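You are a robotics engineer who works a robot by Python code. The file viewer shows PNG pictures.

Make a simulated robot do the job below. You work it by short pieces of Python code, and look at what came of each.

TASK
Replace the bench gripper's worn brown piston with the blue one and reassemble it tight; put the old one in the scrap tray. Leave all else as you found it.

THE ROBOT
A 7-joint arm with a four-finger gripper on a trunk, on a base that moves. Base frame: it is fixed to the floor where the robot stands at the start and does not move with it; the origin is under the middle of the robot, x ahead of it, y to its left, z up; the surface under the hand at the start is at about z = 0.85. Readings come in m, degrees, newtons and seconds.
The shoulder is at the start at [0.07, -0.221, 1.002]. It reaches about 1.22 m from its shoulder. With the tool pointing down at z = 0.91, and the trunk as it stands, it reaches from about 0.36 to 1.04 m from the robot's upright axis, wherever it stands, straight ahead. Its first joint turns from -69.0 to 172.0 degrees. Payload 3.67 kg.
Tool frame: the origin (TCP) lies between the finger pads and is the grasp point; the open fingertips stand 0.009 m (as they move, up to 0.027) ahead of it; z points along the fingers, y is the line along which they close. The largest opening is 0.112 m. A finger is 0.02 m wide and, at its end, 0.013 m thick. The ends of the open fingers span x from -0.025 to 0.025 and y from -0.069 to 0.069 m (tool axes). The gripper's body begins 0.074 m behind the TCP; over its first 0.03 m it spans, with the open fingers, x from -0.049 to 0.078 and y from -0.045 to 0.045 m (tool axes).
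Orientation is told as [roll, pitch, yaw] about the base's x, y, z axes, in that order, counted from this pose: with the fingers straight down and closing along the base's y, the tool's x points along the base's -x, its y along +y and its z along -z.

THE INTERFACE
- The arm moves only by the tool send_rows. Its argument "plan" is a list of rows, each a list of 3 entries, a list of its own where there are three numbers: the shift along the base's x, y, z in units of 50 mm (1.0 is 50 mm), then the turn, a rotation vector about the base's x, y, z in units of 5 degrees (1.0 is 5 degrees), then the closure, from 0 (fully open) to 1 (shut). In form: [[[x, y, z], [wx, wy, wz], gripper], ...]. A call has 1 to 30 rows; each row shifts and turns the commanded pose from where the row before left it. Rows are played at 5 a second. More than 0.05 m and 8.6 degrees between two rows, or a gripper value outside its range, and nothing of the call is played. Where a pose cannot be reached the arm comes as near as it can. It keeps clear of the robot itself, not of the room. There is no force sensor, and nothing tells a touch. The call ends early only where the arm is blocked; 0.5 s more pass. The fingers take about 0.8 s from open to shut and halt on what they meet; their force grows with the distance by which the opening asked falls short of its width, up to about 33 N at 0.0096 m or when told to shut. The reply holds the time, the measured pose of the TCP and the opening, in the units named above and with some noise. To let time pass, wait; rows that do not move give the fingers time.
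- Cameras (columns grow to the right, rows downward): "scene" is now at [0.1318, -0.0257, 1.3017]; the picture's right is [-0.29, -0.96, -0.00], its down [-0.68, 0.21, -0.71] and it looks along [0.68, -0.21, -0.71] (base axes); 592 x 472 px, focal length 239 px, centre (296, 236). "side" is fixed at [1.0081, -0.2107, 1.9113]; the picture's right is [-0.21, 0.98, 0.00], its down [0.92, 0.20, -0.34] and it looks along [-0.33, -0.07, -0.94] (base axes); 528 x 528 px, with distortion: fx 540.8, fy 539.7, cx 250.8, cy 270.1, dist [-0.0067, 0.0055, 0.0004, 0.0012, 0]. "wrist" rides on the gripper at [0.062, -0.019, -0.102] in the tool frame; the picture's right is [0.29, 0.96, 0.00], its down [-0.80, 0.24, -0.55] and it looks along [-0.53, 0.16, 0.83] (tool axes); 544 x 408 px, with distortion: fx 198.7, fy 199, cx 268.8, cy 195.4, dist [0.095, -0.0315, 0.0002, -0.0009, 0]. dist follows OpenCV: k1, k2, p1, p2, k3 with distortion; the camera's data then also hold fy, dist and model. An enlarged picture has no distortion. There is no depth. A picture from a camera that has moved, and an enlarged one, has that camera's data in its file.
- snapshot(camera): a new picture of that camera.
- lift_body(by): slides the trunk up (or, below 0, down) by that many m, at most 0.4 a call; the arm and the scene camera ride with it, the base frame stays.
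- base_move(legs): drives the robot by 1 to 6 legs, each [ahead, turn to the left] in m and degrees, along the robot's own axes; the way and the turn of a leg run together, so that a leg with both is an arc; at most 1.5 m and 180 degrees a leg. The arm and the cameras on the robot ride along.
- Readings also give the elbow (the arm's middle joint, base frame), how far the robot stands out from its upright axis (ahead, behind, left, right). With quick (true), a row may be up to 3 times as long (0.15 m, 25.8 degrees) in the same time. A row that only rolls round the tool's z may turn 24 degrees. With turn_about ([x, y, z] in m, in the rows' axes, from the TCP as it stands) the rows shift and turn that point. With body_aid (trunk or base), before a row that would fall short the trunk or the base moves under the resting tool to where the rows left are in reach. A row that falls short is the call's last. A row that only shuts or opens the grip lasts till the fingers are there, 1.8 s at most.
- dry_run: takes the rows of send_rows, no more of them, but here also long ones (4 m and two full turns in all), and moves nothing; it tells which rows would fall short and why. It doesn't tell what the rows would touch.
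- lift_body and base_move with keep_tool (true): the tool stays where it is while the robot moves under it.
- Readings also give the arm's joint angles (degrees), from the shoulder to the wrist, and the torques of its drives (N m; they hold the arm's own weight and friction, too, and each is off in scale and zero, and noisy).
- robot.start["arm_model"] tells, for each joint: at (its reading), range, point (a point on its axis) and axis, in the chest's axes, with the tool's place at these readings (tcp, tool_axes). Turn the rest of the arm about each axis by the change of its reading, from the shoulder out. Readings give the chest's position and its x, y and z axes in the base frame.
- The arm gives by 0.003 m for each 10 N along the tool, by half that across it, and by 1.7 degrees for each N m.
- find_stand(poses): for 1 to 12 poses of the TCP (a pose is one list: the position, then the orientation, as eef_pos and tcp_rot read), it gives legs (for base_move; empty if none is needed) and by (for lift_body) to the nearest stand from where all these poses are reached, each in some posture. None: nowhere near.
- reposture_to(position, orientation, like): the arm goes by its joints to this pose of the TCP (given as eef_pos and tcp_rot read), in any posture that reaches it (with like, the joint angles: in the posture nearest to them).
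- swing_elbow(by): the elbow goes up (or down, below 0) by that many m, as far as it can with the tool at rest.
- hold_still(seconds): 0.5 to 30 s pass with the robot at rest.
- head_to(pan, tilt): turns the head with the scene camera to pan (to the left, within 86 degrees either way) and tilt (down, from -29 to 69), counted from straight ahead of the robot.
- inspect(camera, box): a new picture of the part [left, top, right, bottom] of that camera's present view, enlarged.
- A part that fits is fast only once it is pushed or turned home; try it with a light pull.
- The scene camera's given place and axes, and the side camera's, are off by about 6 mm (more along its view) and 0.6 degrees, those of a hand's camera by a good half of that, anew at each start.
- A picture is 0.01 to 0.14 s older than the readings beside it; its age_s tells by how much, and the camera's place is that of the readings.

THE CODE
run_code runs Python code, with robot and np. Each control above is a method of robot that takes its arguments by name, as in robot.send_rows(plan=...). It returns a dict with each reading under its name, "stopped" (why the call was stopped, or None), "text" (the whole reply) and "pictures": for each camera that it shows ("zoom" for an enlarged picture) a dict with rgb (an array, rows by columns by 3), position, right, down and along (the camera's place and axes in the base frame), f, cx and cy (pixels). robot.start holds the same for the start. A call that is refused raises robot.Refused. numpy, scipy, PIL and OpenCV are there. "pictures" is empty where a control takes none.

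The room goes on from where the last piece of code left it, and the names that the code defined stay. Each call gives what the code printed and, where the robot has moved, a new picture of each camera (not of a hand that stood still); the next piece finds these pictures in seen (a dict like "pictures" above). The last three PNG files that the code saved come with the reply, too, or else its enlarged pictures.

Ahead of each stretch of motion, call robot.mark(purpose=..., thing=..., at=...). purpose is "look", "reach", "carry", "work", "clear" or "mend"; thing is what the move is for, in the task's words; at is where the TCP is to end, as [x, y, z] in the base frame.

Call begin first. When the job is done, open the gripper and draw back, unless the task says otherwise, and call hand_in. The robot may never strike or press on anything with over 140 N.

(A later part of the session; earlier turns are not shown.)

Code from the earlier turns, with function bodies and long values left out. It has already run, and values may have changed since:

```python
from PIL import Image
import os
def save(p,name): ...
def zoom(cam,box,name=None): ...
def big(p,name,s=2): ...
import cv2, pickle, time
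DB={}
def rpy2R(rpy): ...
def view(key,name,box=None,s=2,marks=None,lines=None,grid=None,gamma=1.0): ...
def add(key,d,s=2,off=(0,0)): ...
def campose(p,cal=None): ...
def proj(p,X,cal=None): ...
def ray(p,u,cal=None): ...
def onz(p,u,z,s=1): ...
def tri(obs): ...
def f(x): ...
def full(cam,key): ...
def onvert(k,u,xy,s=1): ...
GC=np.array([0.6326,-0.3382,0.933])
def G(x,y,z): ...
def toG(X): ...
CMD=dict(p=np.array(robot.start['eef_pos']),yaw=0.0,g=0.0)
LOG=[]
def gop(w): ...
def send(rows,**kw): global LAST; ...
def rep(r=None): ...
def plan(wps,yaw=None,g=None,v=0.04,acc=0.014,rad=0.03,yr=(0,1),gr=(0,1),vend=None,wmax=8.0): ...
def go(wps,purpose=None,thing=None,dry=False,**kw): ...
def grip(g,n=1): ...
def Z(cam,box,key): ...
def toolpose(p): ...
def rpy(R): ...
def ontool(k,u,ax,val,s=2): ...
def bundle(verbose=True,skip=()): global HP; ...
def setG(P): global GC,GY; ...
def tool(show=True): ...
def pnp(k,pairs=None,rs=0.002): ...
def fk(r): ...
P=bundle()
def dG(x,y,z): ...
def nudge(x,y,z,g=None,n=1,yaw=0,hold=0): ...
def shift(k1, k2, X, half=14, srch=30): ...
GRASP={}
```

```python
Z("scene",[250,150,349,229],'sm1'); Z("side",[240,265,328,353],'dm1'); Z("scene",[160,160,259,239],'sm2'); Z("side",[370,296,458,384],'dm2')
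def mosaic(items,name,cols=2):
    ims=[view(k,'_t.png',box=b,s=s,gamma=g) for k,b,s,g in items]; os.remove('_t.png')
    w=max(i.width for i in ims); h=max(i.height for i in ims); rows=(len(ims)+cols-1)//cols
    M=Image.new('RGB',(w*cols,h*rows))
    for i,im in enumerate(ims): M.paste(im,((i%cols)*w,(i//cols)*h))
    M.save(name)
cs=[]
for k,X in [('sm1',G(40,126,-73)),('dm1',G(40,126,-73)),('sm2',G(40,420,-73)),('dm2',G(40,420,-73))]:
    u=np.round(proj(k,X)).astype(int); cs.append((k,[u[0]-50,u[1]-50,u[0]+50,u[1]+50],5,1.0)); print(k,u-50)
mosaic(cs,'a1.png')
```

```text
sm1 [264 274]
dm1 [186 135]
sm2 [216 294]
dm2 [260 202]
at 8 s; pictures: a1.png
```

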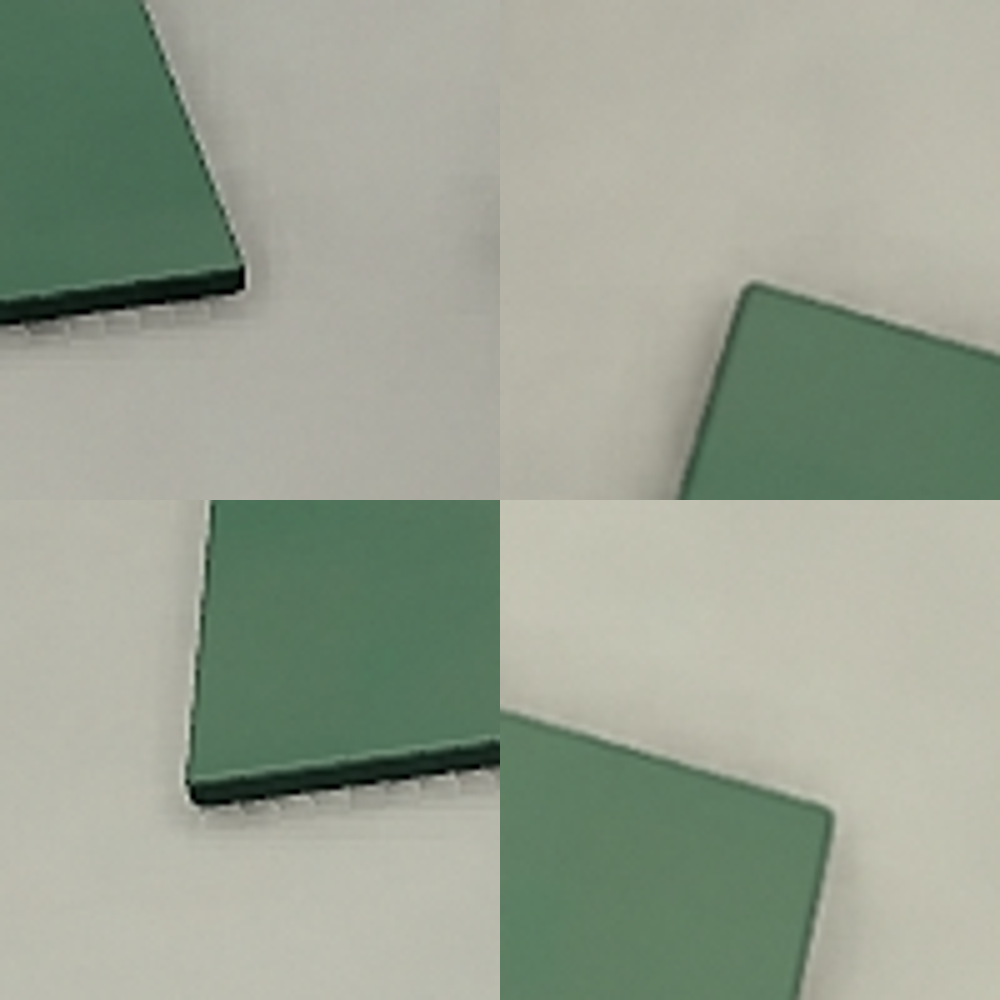

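```python
a=tri([('sm1',(264+246/5,274+264/5)),('dm1',(186+246/5,135+280/5))]); b=tri([('sm2',(216+186/5,294+282/5)),('dm2',(260+337/5,202+312/5))])
print(a,b,toG(a),toG(b))
print('table',onvert('sm1',(264+245/5,274+290/5),a), 'basecorner',onvert('s0',(287,868),onz('s0',(289,833),P['rFL'][2]-0.0007,2),2))
print('jaw bottom',toG(tri([('d0',np.array((774,582))/2),('s0',np.array((391,421))/2)])), toG(onvert('s0',(426,474),G(-13,51,0),2)),toG(onvert('s0',(538,460),G(-13,24,0),2)))
print('post',[np.round(toG(onz('s4',u,GC[2],2)),1) for u in [(659,669),(728,660),(635,640)]])
for z in (16,18,20): print(z,[np.round(toG(onz('s4',u,GC[2]+z/1000,2)),1) for u in [(681,589),(720,585),(669,567),(708,563)]])
print([np.round(toG(onz('s4',u,GC[2],2)),1) for u in [(668,667),(714,661)]])
```

```text
[ 0.6889 -0.2148  0.8527] [0.7156 0.0849 0.8518] [ 41.4151 126.2635 -75.758 ] [ 41.1568 427.1435 -76.6593]
table [ 0.6889 -0.2147  0.8493] basecorner [ 0.5944 -0.2428  0.8502]
jaw bottom [12.1429 51.6595  2.1768] [-12.8425  51.3782   3.561 ] [-12.9639  24.077    3.5031]
post [array([ -6.1, -30.2,   0. ]), array([ -6.1, -47.8,   0. ]), array([  7. , -29.6,   0. ])]
16 [array([  2.2, -36.1,  16. ]), array([  1.8, -45.9,  16. ]), array([ 12. , -37.3,  16. ]), array([ 11.6, -47.1,  16. ])]
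18 [array([ -0.8, -34.5,  18. ]), array([ -1.2, -44.1,  18. ]), array([  9. , -35.6,  18. ]), array([  8.6, -45.4,  18. ])]
20 [array([ -3.8, -32.8,  20. ]), array([ -4.2, -42.4,  20. ]), array([  5.9, -33.9,  20. ]), array([  5.6, -43.6,  20. ])]
[array([ -5.8, -32.6,   0. ]), array([ -5.8, -44.4,   0. ])]
at 8 s; pictures: none, as the robot has not moved
```

```python
MZ=-75.8
PARK={}
PARK['jawR']=G(190,300,MZ+35.5)
wp=[G(1.4,-37,122),G(30,90,122),G(190,300,20),G(190,300,MZ+35.5+6)]
go(wp,dry=True,rad=0.05)
r=go(wp,'carry','right jaw to the mat',rad=0.05); tool()
def zbox(cam,X,mag=6):
    p=dict(robot.snapshot(camera=cam)['pictures'][cam]); p['cam']=cam; h,w=p['rgb'].shape[:2]
    u=proj(p,X)
    if 'dist' in p:
        n=(u-[p['cx'],p['cy']])/p['f']; r2=n@n; u=np.array([p['cx'],p['cy']])+n*p['f']*(1+p['dist'][0]*r2+p['dist'][1]*r2*r2)
    bw,bh=w/mag,h/mag; l=np.clip(u[0]-bw/2,0,w-bw); t=np.clip(u[1]-bh/2,0,h-bh); return [l,t,l+bw,t+bh]
def ZA(cam,X,key,mag=6): return Z(cam,zbox(cam,X,mag),key)
ZA('scene',G(190,300,-50),'t'); view('t','a1.png',gamma=0.8)
```

```text
15 every row is in reach
t 11.5 stop None | cmdG [190.  300.  -34.3] yaw -95.0 | measG [191.8 302.  -33.9] [0.1, 0.2, -95.1] open 0.0259
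   q [137.7, -12.7, 3.2, 80.7, 8.7, -56.2, 101.2] tau [44.83, 10.21, -3.5, -14.05, 0.02, 0.04, -0.03] chest z 1.0029
   tool G [190.47 300.69 -32.47] rpy [ -0.06   0.07 -95.15]  minus cmd [0.47 0.69 1.83]
at 12 s; pictures: scene, wrist, side, a1.png
```

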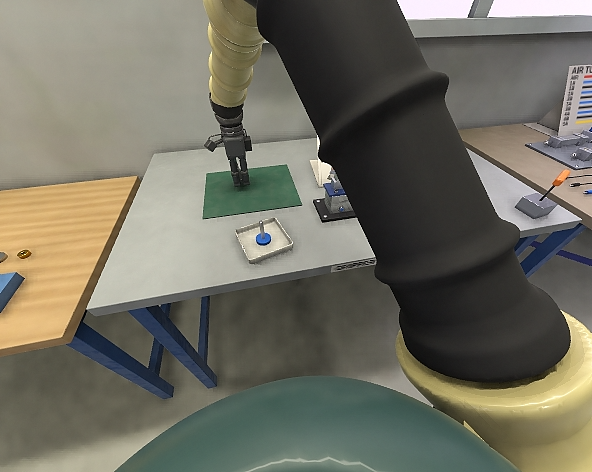

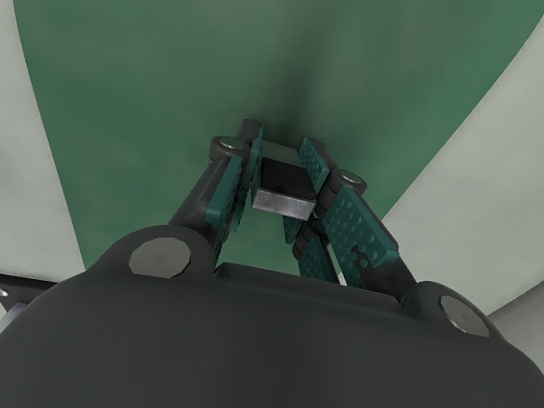

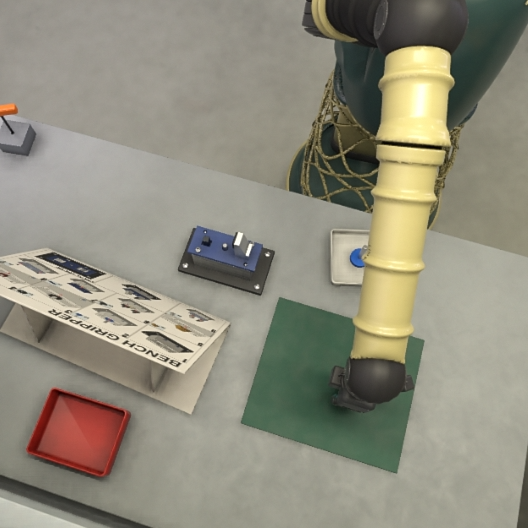

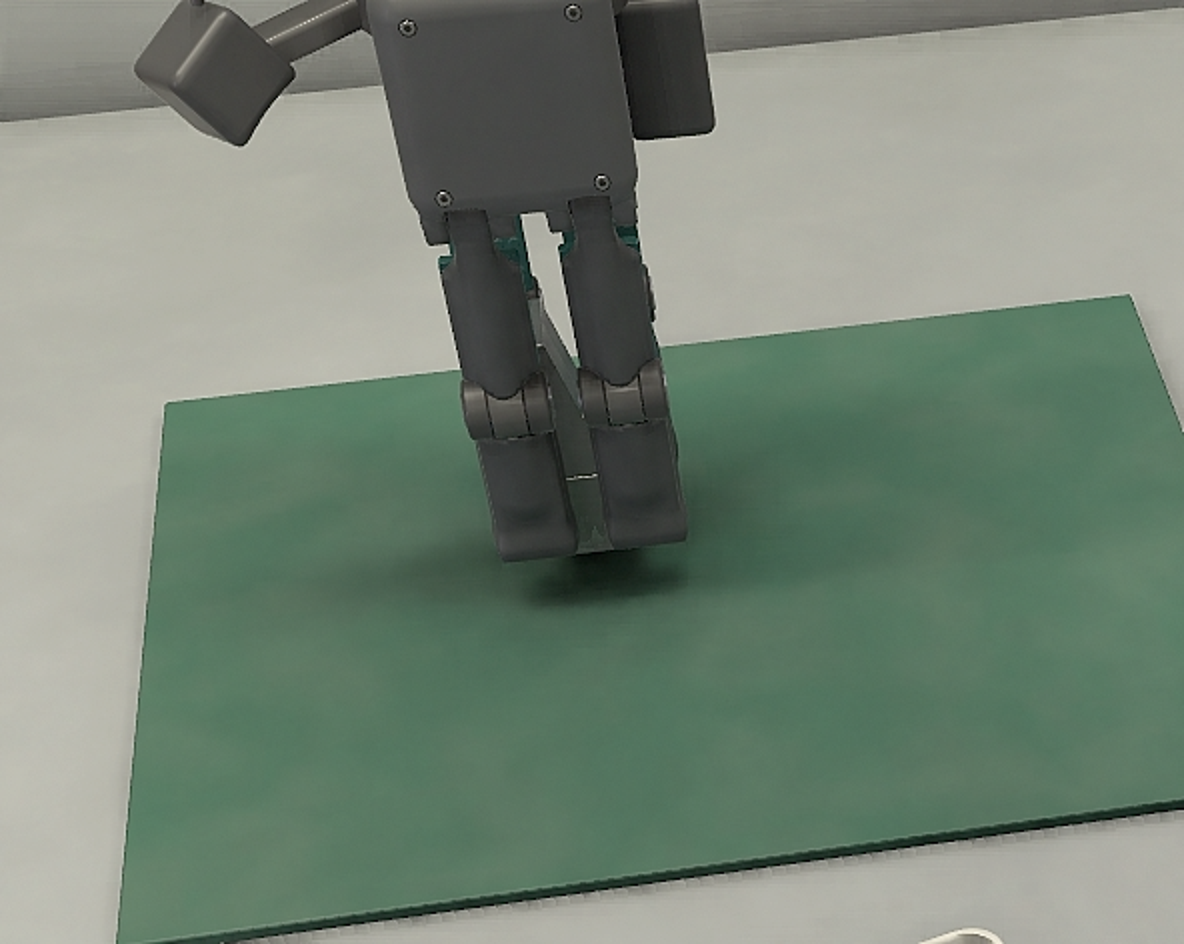

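```python
Z("side",[184,212,272,300],'d1'); view('d1','a2.png')
go([G(190,300,MZ+35.5-0.7)],'carry','right jaw to the mat',v=0.004,acc=0.003); tool()
ZA('scene',G(190,300,-50),'t2'); view('t2','a1.png',gamma=0.8)
print(shift('t','t2',np.array((602,183))/2,half=10,srch=25),shift('t','t2',np.array((581,477))/2,half=5,srch=20))
```

```text
t 12.4 stop None | cmdG [190. 300. -41.] yaw -95.0 | measG [192.2 303.1 -40.8] [0.1, 0.2, -95.1] open 0.0259
   q [137.2, -12.9, 3.2, 80.6, 8.8, -55.8, 101.3] tau [44.99, 9.04, -3.21, -14.3, -0.02, -0.01, 0.0] chest z 1.0029
   tool G [191.59 302.32 -39.94] rpy [ -0.06   0.14 -95.11]  minus cmd [1.59 2.32 1.06]
(array([ 1.0115, 11.9878]), np.float32(0.9798147)) (array([4.6691, 9.0148]), np.float32(0.9067804))
at 12 s; pictures: scene, wrist, side, a2.png, a1.png
```

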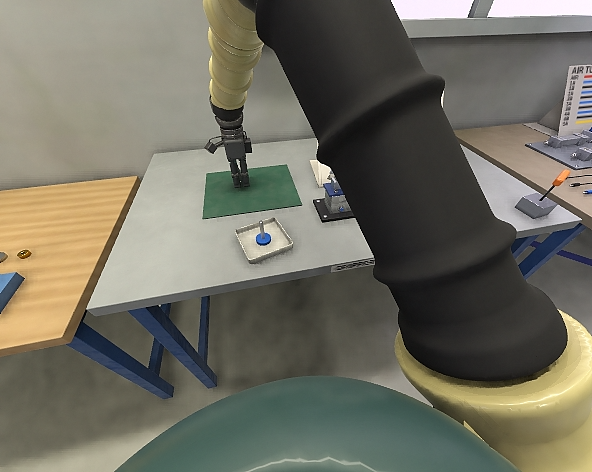

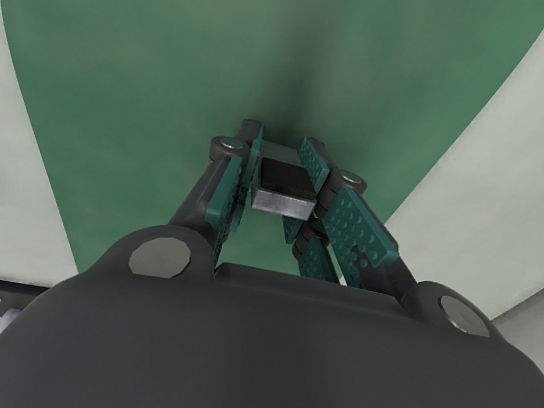

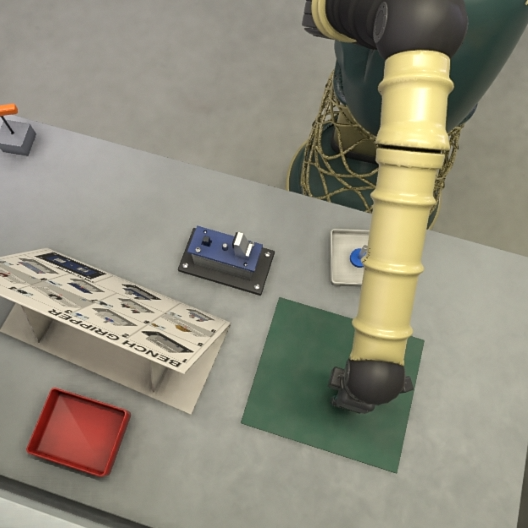

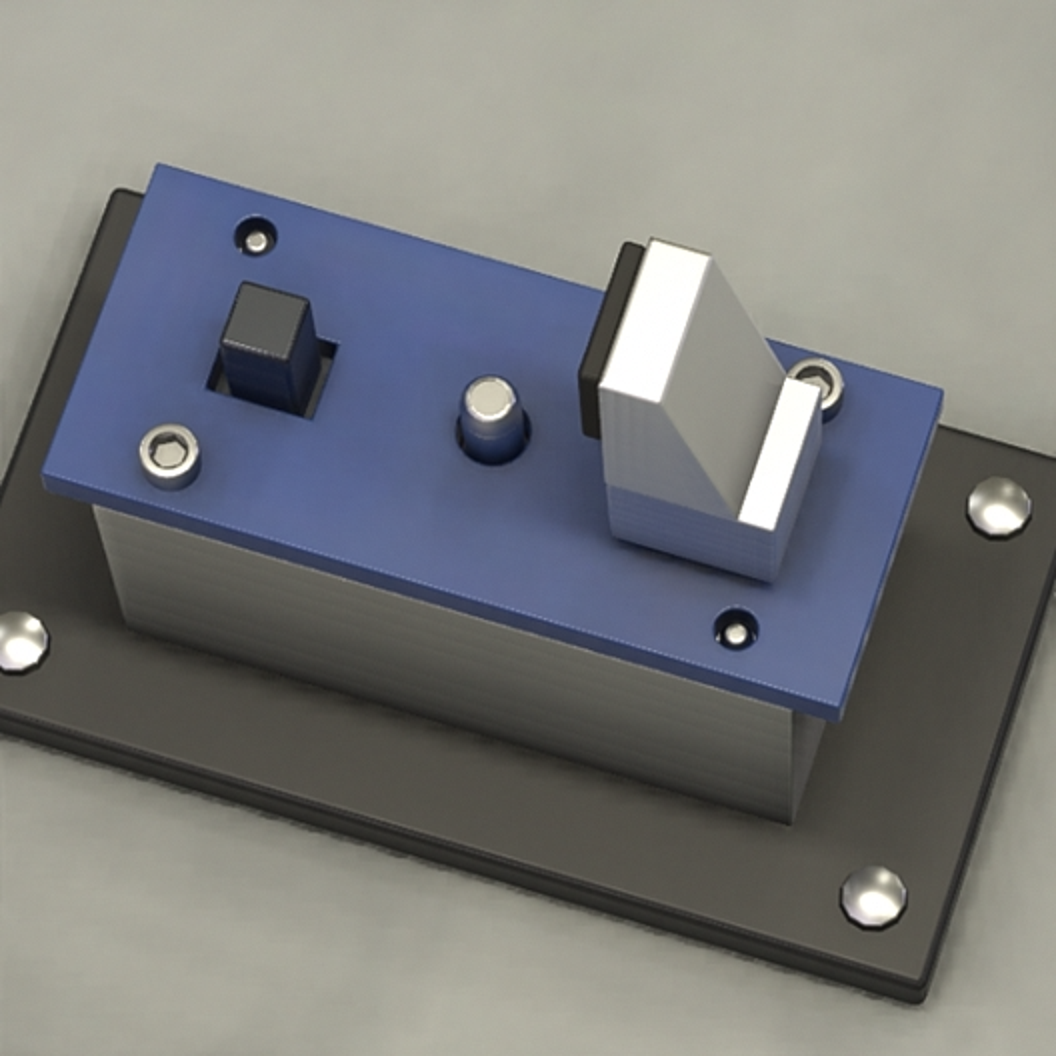

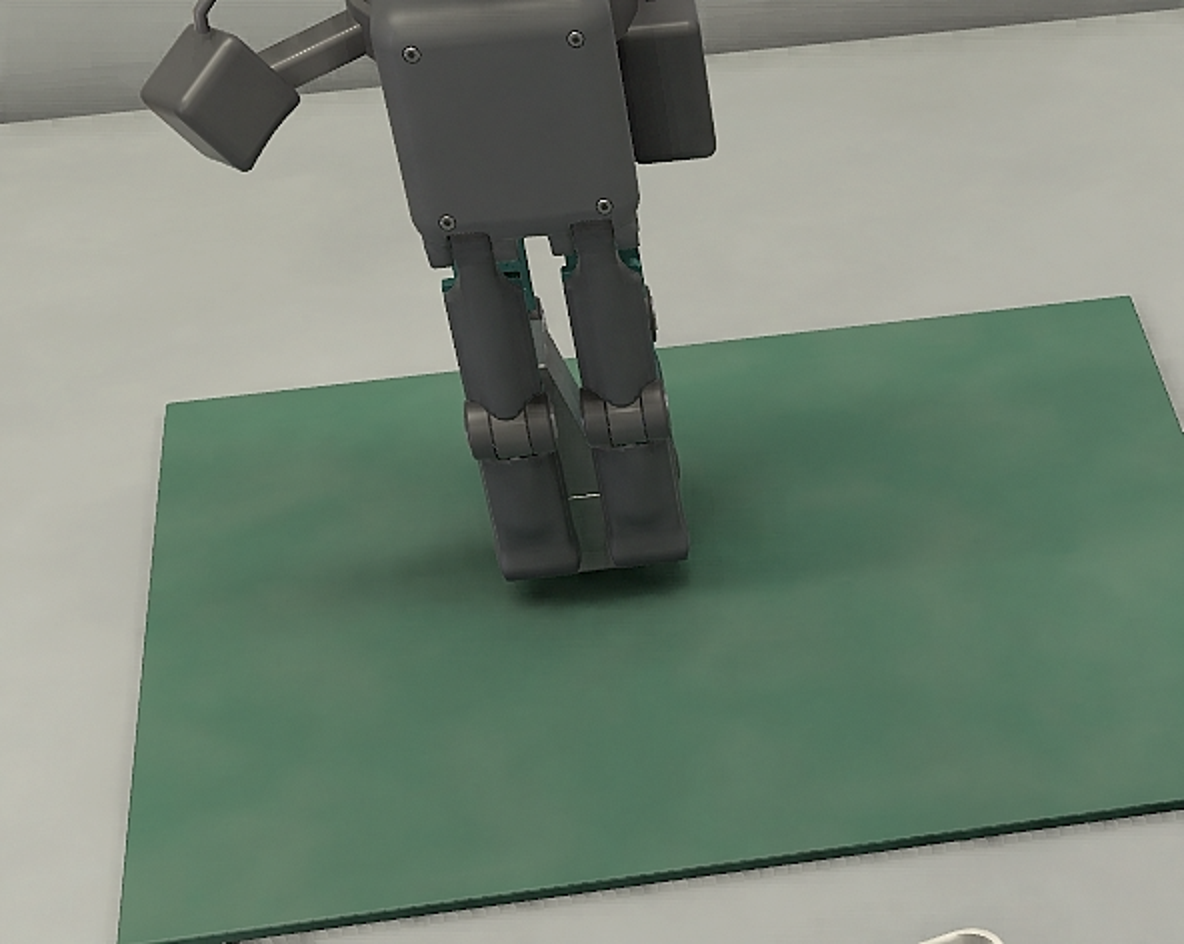

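```python
X=tri([('t',np.array((602,183))/2)]*1+[('d0',(0,0))]) if False else None
o,d=ray('t',np.array((602,183))/2); s_=(190-30-toG(o)[0])/(toG(o+d)-toG(o))[0]; X=o+d*s_; print(toG(X))
print('pred',proj('t2',X+dG(0,0,-6.7))-proj('t',X), 'per mm y',proj('t2',X+dG(0,1,0))-proj('t2',X), DB['t']['cx'],DB['t2']['cx'],DB['t']['cy'],DB['t2']['cy'])
print('mat corner',shift('t','t2',np.array((1130,296))/2,half=10,srch=6),shift('t','t2',np.array((166,404))/2,half=10,srch=6))
nudge(0,0,-1.5,hold=1)
```

```text
[160.     283.4699  47.6264]
pred [ 2.2443 12.9746] per mm y [-2.0233  0.2042] 620.2 620.2 577.6 577.6
mat corner (array([0.0284, 0.5175]), np.float32(0.94222885)) (array([0.8243, 0.17  ]), np.float32(0.94741035))
t 12.9 stop None | cmdG [190.  300.  -42.5] yaw -95.0 | measG [192.1 302.7 -41. ] [0.2, 0.3, -95.0] open 0.0259
   q [137.2, -12.8, 3.2, 80.7, 8.8, -55.6, 101.1] tau [42.82, 10.02, -3.91, -12.72, -0.33, -0.15, -0.02] chest z 1.003
   tool G [191.4  300.18 -40.44] rpy [ -0.03   0.24 -95.06]  minus cmd [1.4  0.18 2.06]
at 13 s; pictures: scene, wrist, side
```

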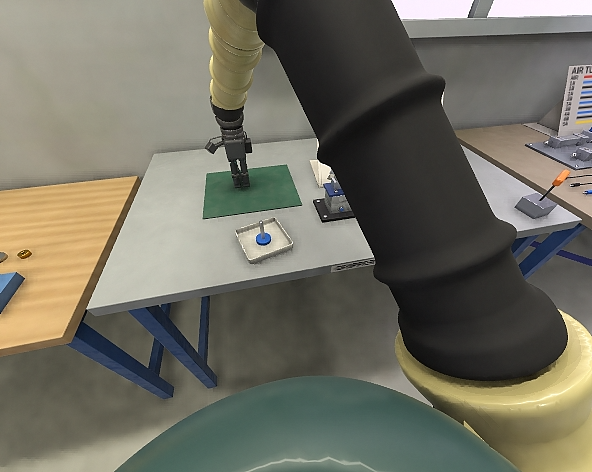

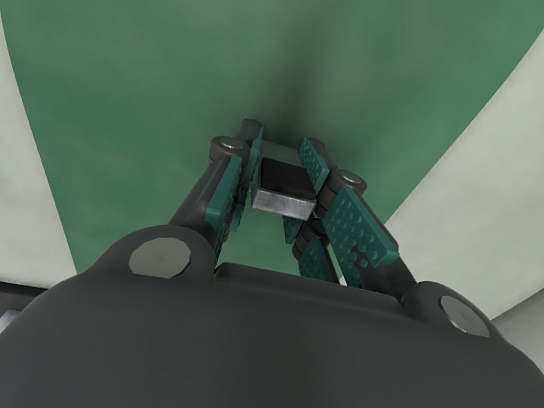

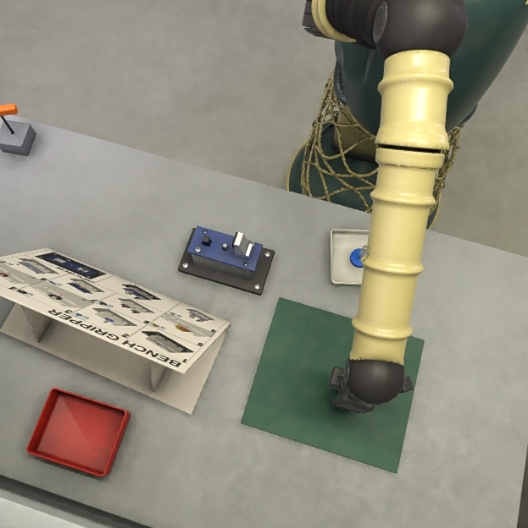

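```python
PARK['jawR']=G(190,300,-41.5)
robot.mark(purpose='clear',thing='right jaw',at=list(map(float,G(190,300,35))))
grip(gop(48))
go([G(190,300,45),G(40,110,125),G(0,37.5,120),G(0,37.5,38)],'reach','left jaw of the bench gripper',rad=0.04); tool()
Z("wrist",[180,0,400,230],'w4'); view('w4','a1.png',s=2,gamma=0.8)
Z("scene",[305,140,404,219],'s5'); view('s5','a2.png',s=2,gamma=0.8)
```

```text
t 13.5 stop None | cmdG [190.  300.  -42.5] yaw -95.0 | measG [192.  301.7 -42.3] [0.2, 0.3, -95.1] open 0.0475
   q [137.1, -12.7, 3.2, 80.8, 8.8, -55.5, 101.1] tau [43.87, 9.01, -3.21, -13.73, -0.08, -0.06, 0.05] chest z 1.0029
t 17.1 stop None | cmdG [-0.  37.5 38. ] yaw -95.0 | measG [ 3.1 38.3 39.3] [0.1, 0.1, -95.0] open 0.0475
   q [161.9, 2.5, -7.2, 114.0, -0.2, -47.8, 87.5] tau [28.49, -4.19, -0.72, -12.9, 0.03, 0.01, 0.01] chest z 1.0031
   tool G [ 2.49 37.02 39.73] rpy [  0.01   0.   -94.99]  minus cmd [ 2.49 -0.48  1.73]
at 17 s; pictures: scene, wrist, side, a1.png, a2.png
```

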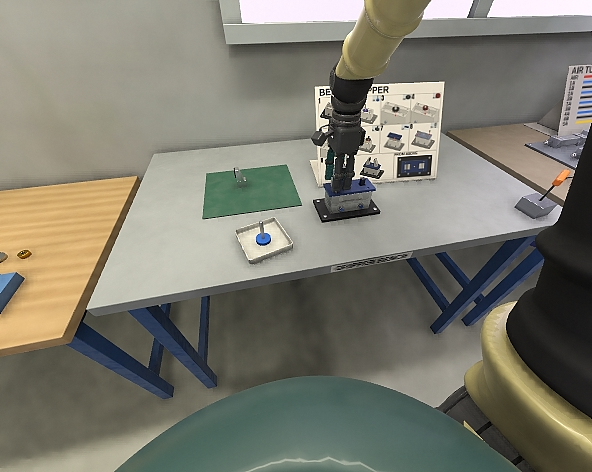

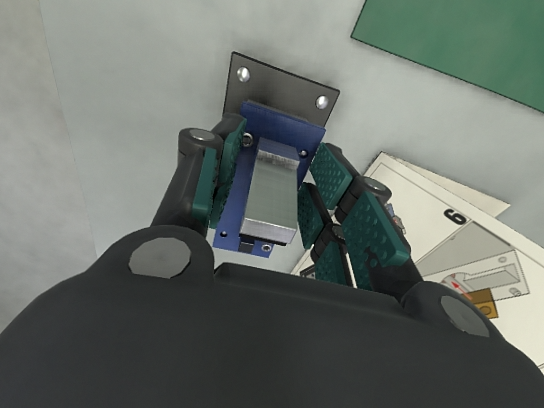

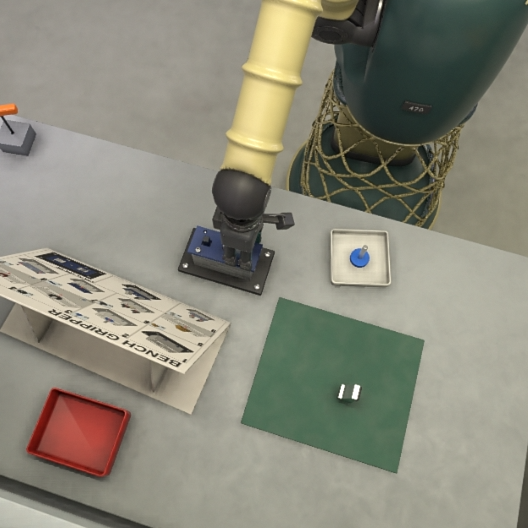

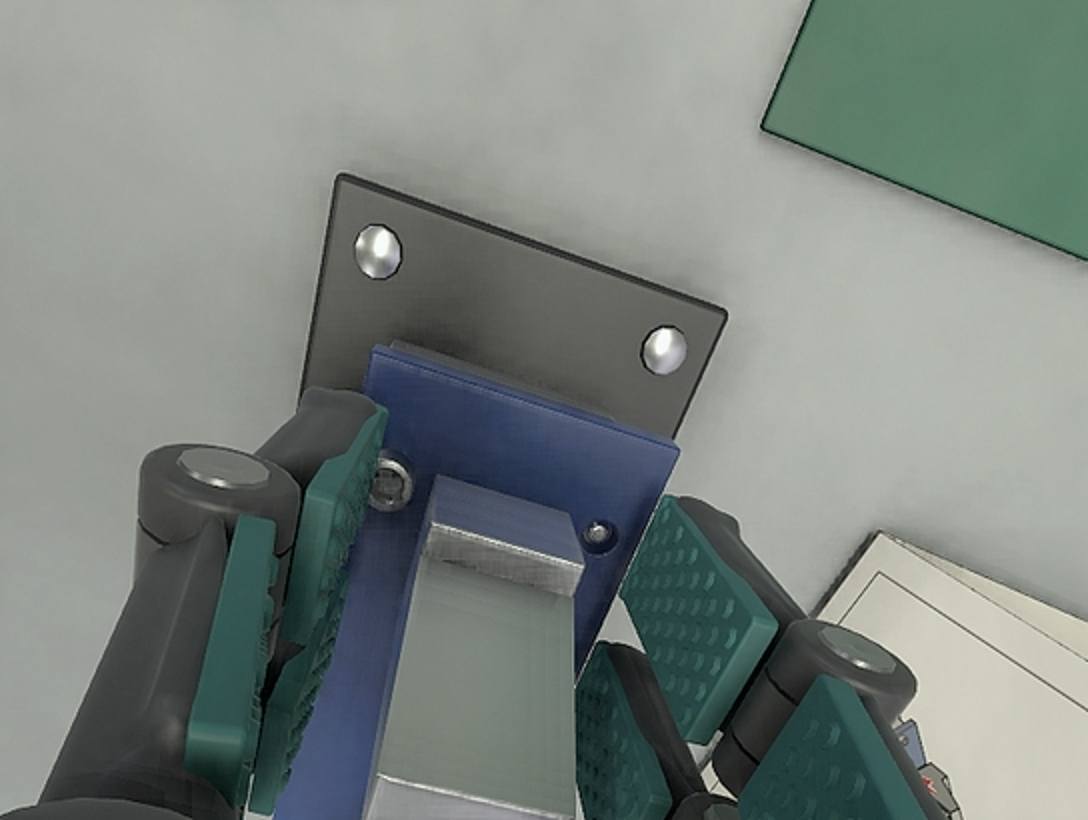

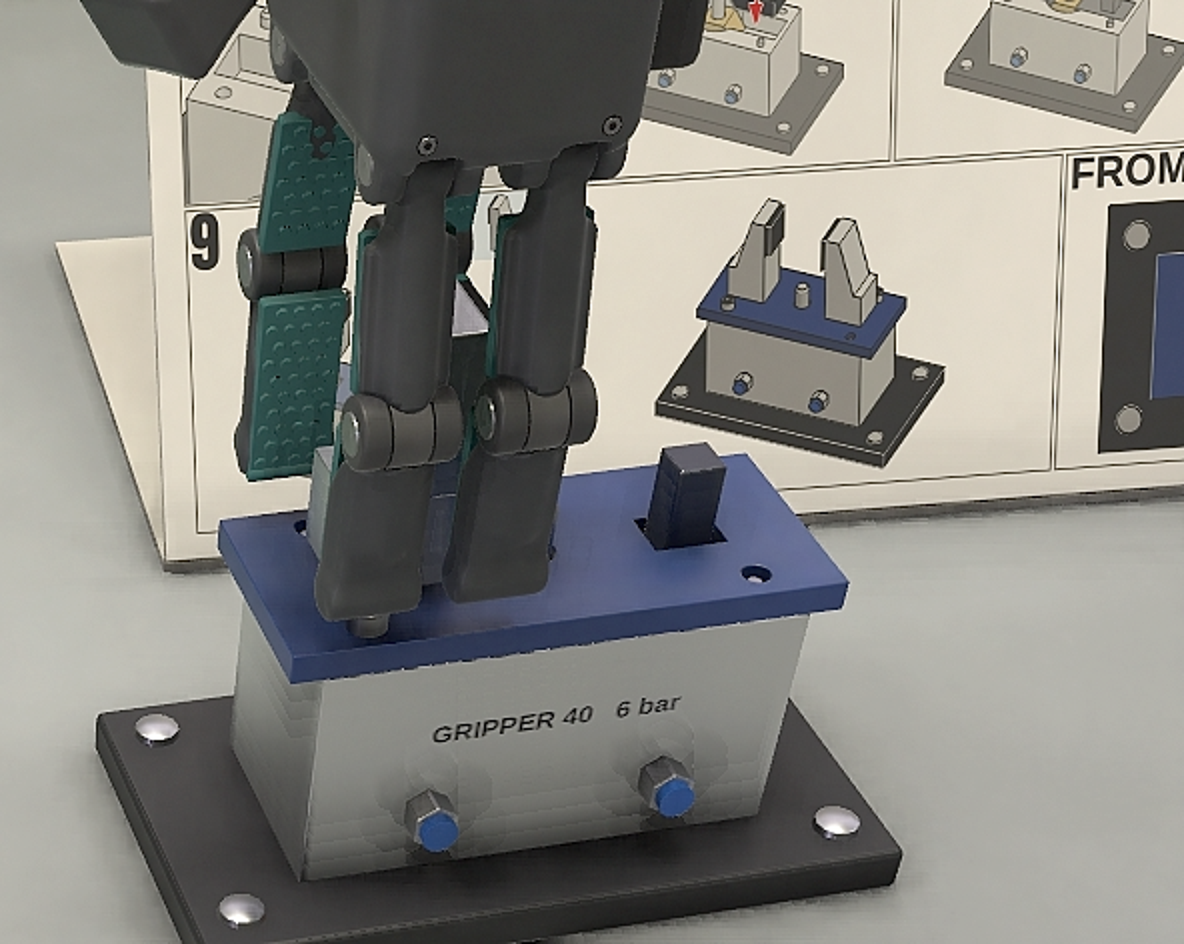

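```python
add('w4',dict(cFL=(372,351),cBL=(680,449),rFL=(378,251),rBL=(664,350),oBL=(599,537)))
pnp('w4'); pnp('w3')
print([np.round(ontool('w4',u,2,39-28),1) for u in [(430,522),(585,566)]],[np.round(ontool('w4',u,2,36),1) for u in [(436,476),(569,513)]])
for c,r in LOG: print(np.round(toG(c['p']),1),np.round(toG(r['eef_pos'])-toG(c['p']),1),np.round(toG(fk(r))-toG(c['p']),1))
```

```text
w4 true tool G [ 0.76 37.68 38.3 ] shift [-1.73  0.66 -1.42] rot [-0.  0.  0.] rms 0.35
w3 true tool G [  0.88 -37.78  36.63] shift [-0.43  0.74 -1.9 ] rot [-0.09  0.01 -0.06] rms 0.71
[array([ 14. , -13.6,  11. ]), array([14.1, 12.2, 11. ])] [array([ 13.4, -13.5,  36. ]), array([13.8, 12.4, 36. ])]
[ -3.6 -38.7 119.5] [0.7 0.8 0.8] [1.4 0.6 1.8]
[  0.1 -36.8  38.9] [-0.1  0.7  0.9] [0.8 0.5 1.2]
[  2.1 -36.8  37.9] [ 0.4 -0.  -0.4] [ 2.3 -0.1  1.2]
[  2.1 -36.8  37.9] [ 0.  -0.3 -0.5] [ 2.1 -0.4  1.2]
[  1.4 -36.8  67.9] [ 1.5  0.7 -0.9] [2.4 0.6 0.6]
[190.  300.  -34.3] [1.8 2.  0.4] [3.2 0.6 1.1]
[190. 300. -41.] [2.2 3.1 0.2] [4.  2.8 1.2]
[190.  300.  -42.5] [2.1 2.7 1.5] [4.1 2.  2.4]
[190.  300.  -42.5] [2.  1.7 0.2] [3.9 0.8 0.4]
[-0.  37.5 38. ] [3.1 0.8 1.3] [3.3 0.7 2. ]
at 17 s; pictures: none, as the robot has not moved
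```

```python
robot.mark(purpose='reach',thing='left jaw of the bench gripper',at=list(map(float,CMD['p'])))
grip(1.0)
GRASP['jawL']=CMD['p'].copy()
Z("wrist",[200,90,380,260],'w5'); view('w5','a1.png',s=2,gamma=0.8)
go([G(0,37.5,68)],'work','pull the left jaw off its post',v=0.008,acc=0.004)
Z("scene",[305,130,404,209],'s6'); view('s6','a2.png',s=2,gamma=0.8)
Z("wrist",[200,90,380,260],'w6'); view('w6','a3.png',s=2,gamma=0.8)
```

```text
t 18.0 stop None | cmdG [-0.  37.5 38. ] yaw -95.0 | measG [ 3.3 37.9 39.1] [0.0, 0.2, -95.0] open 0.026
   q [161.9, 2.6, -7.2, 113.9, -0.2, -47.9, 87.4] tau [29.89, -4.26, -0.49, -13.83, -0.1, 0.13, -0.01] chest z 1.003
t 19.7 stop None | cmdG [-0.  37.5 68. ] yaw -95.0 | measG [ 1.9 38.6 69.2] [0.0, 0.1, -95.0] open 0.026
   q [163.9, 2.1, -7.4, 112.6, 0.1, -51.3, 87.2] tau [27.81, -4.32, -0.57, -14.03, -0.01, -0.12, -0.02] chest z 1.003
at 20 s; pictures: scene, wrist, side, a1.png, a2.png, a3.png
```

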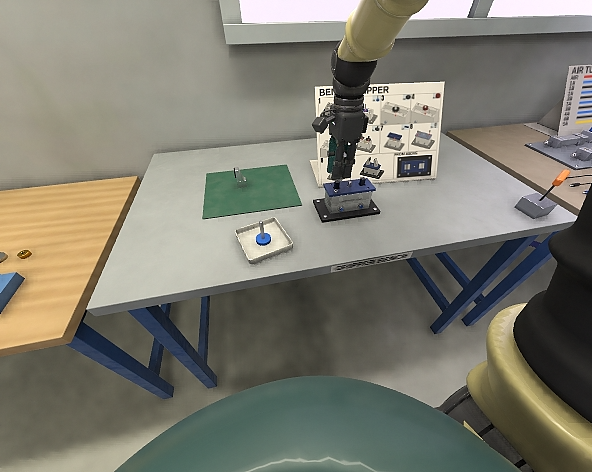

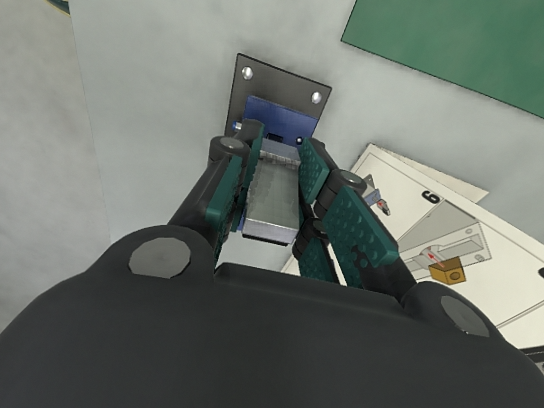

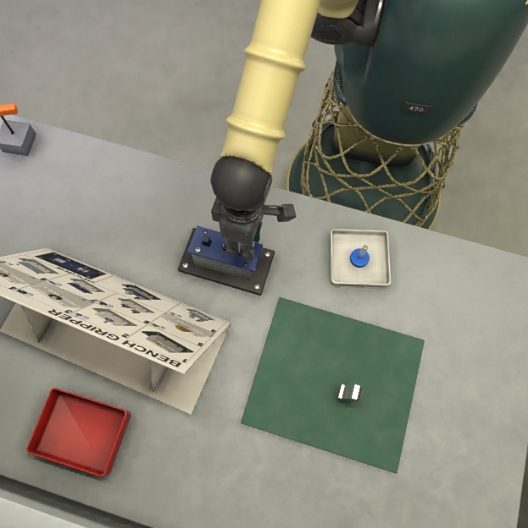

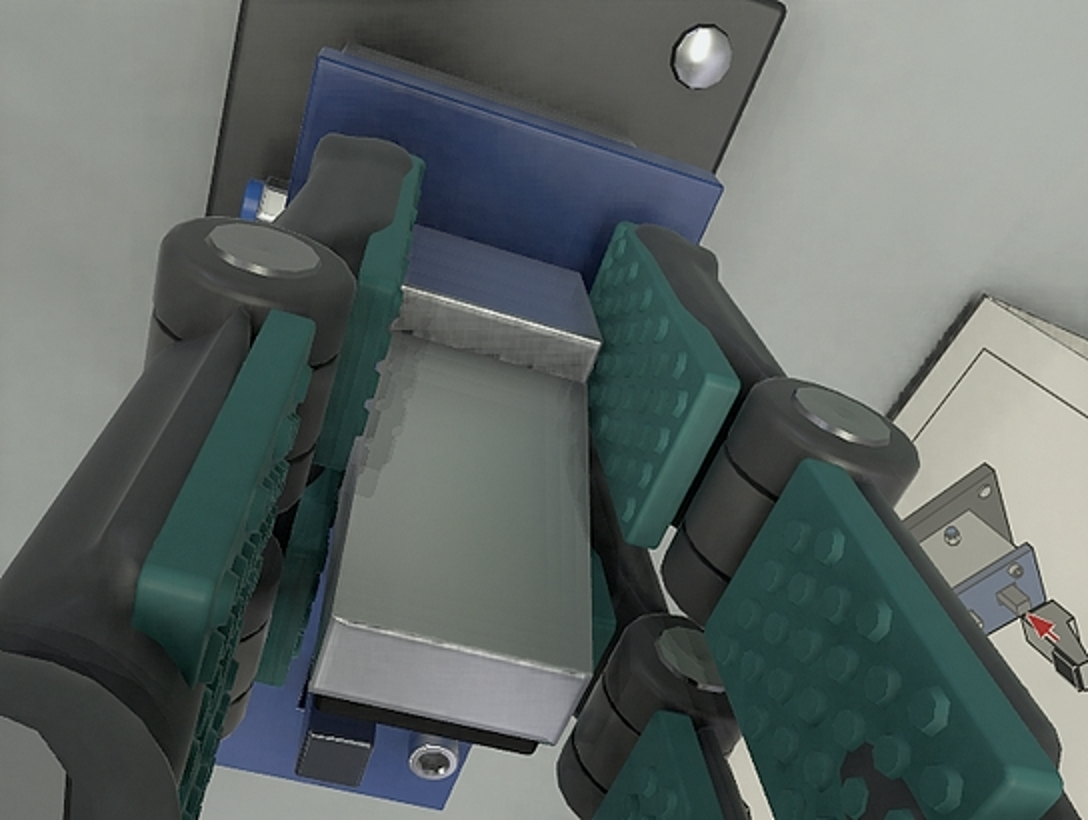

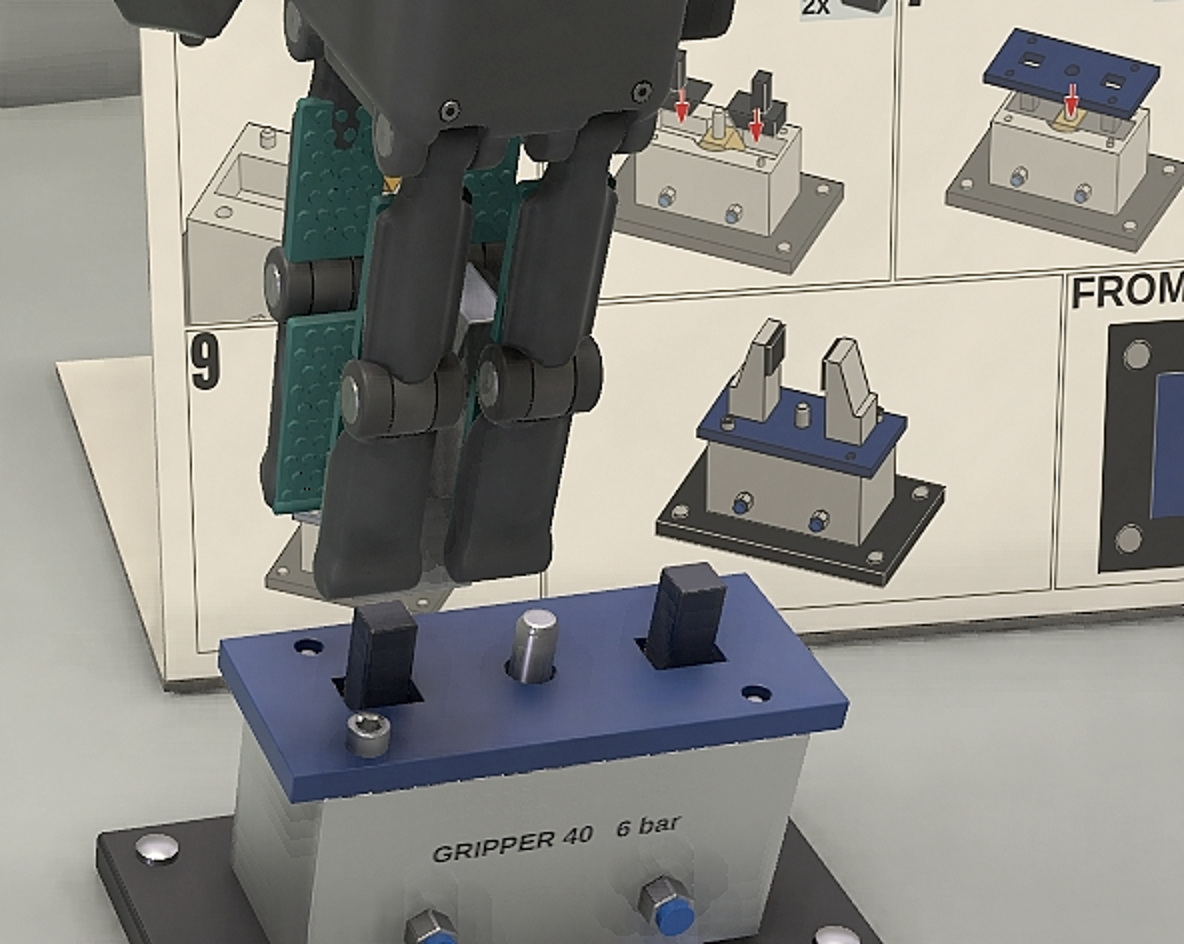

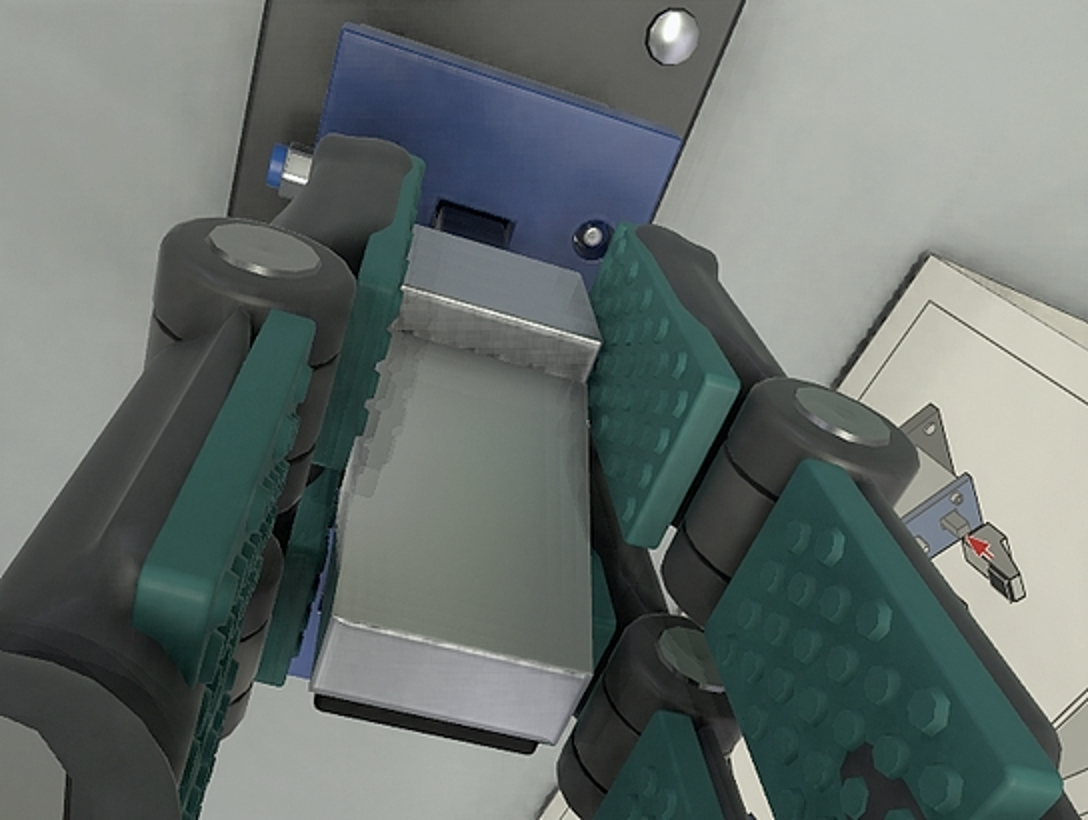

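```python
PARK['jawL']=G(190,370,-41.5)
go([G(0,37.5,80),G(150,340,55),G(190,370,25),G(190,370,-34)],'carry','left jaw to the mat',rad=0.03)
go([G(190,370,-42.0)],v=0.004,acc=0.003)
Z("side",[184,212,272,300],'d2'); view('d2','a2.png')
```

```text
t 23.1 stop None | cmdG [190. 370. -34.] yaw -95.0 | measG [195.8 371.  -33.6] [0.0, 0.1, -95.0] open 0.026
   q [135.3, -12.9, 10.3, 75.3, 2.1, -58.7, 110.3] tau [45.1, 11.39, -1.18, -14.96, 0.07, -0.1, -0.08] chest z 1.0008
t 24.0 stop None | cmdG [190. 370. -42.] yaw -95.0 | measG [194.  371.4 -39.6] [0.2, -0.1, -95.1] open 0.026
   q [135.2, -13.1, 10.2, 75.9, 2.2, -57.7, 110.3] tau [42.71, 9.61, -0.79, -12.49, 0.11, -0.59, -0.01] chest z 1.0009
at 24 s; pictures: scene, wrist, side, a2.png
```

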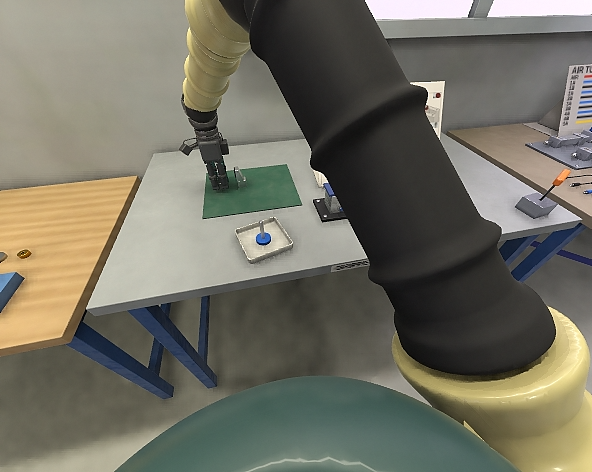

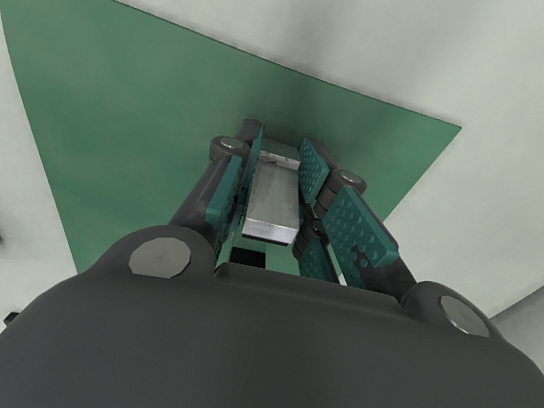

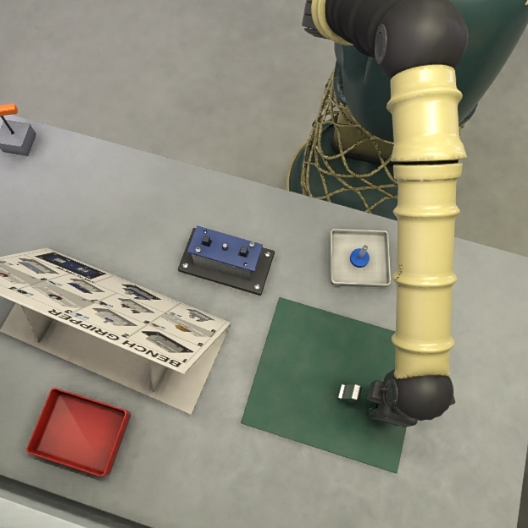

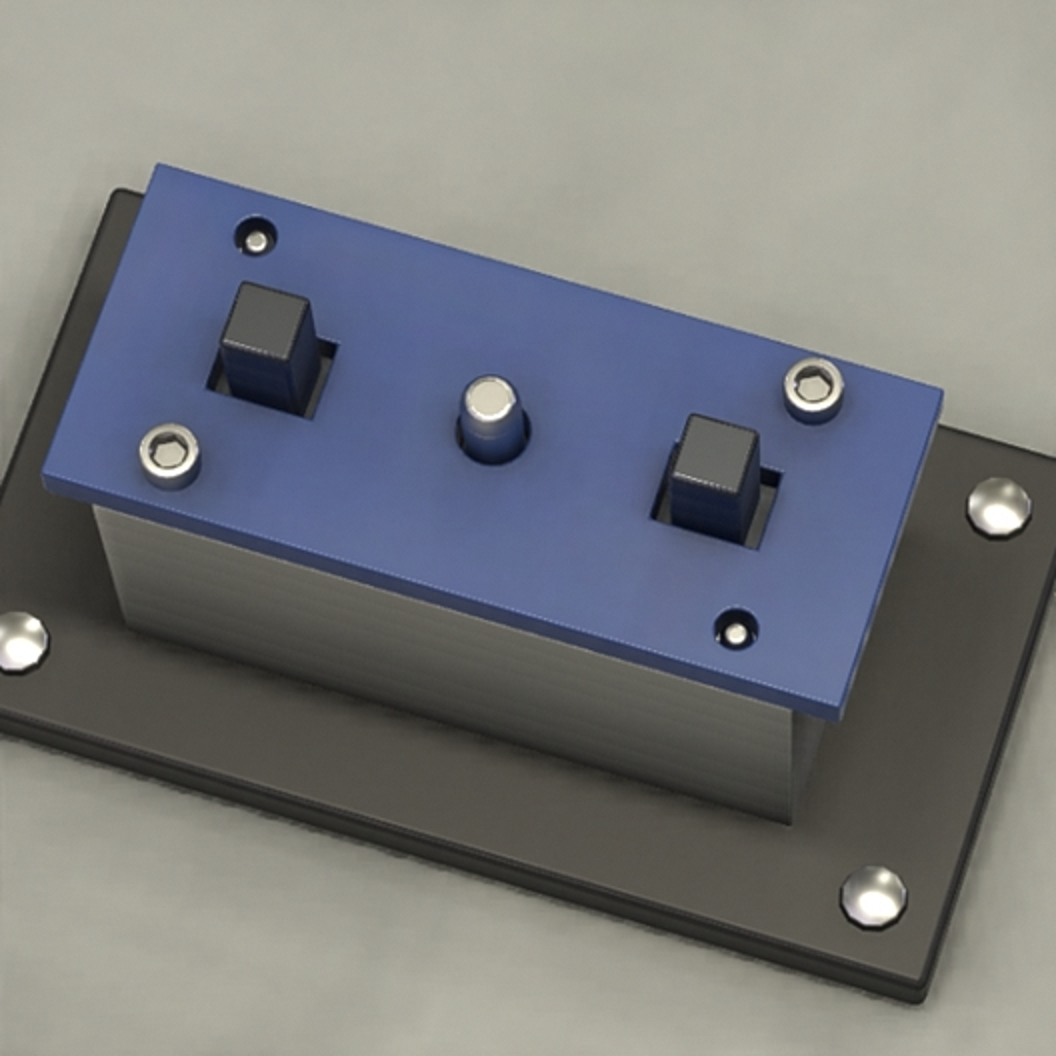

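```python
Z("side",[0,85,88,173],'dk'); view('dk','a1.png'); Z("scene",[493,155,592,234],'sk'); view('sk','a2.png',box=[100,60,500,410],s=3)
mosaic([('d2',[55,198,115,258],8,1),('d2',[377,165,437,225],8,1),('w1',[206,0,266,60],8,1),('w5',[187,350,247,410],8,1)],'a3.png')
```

```text
at 24 s; pictures: a1.png, a2.png, a3.png
```

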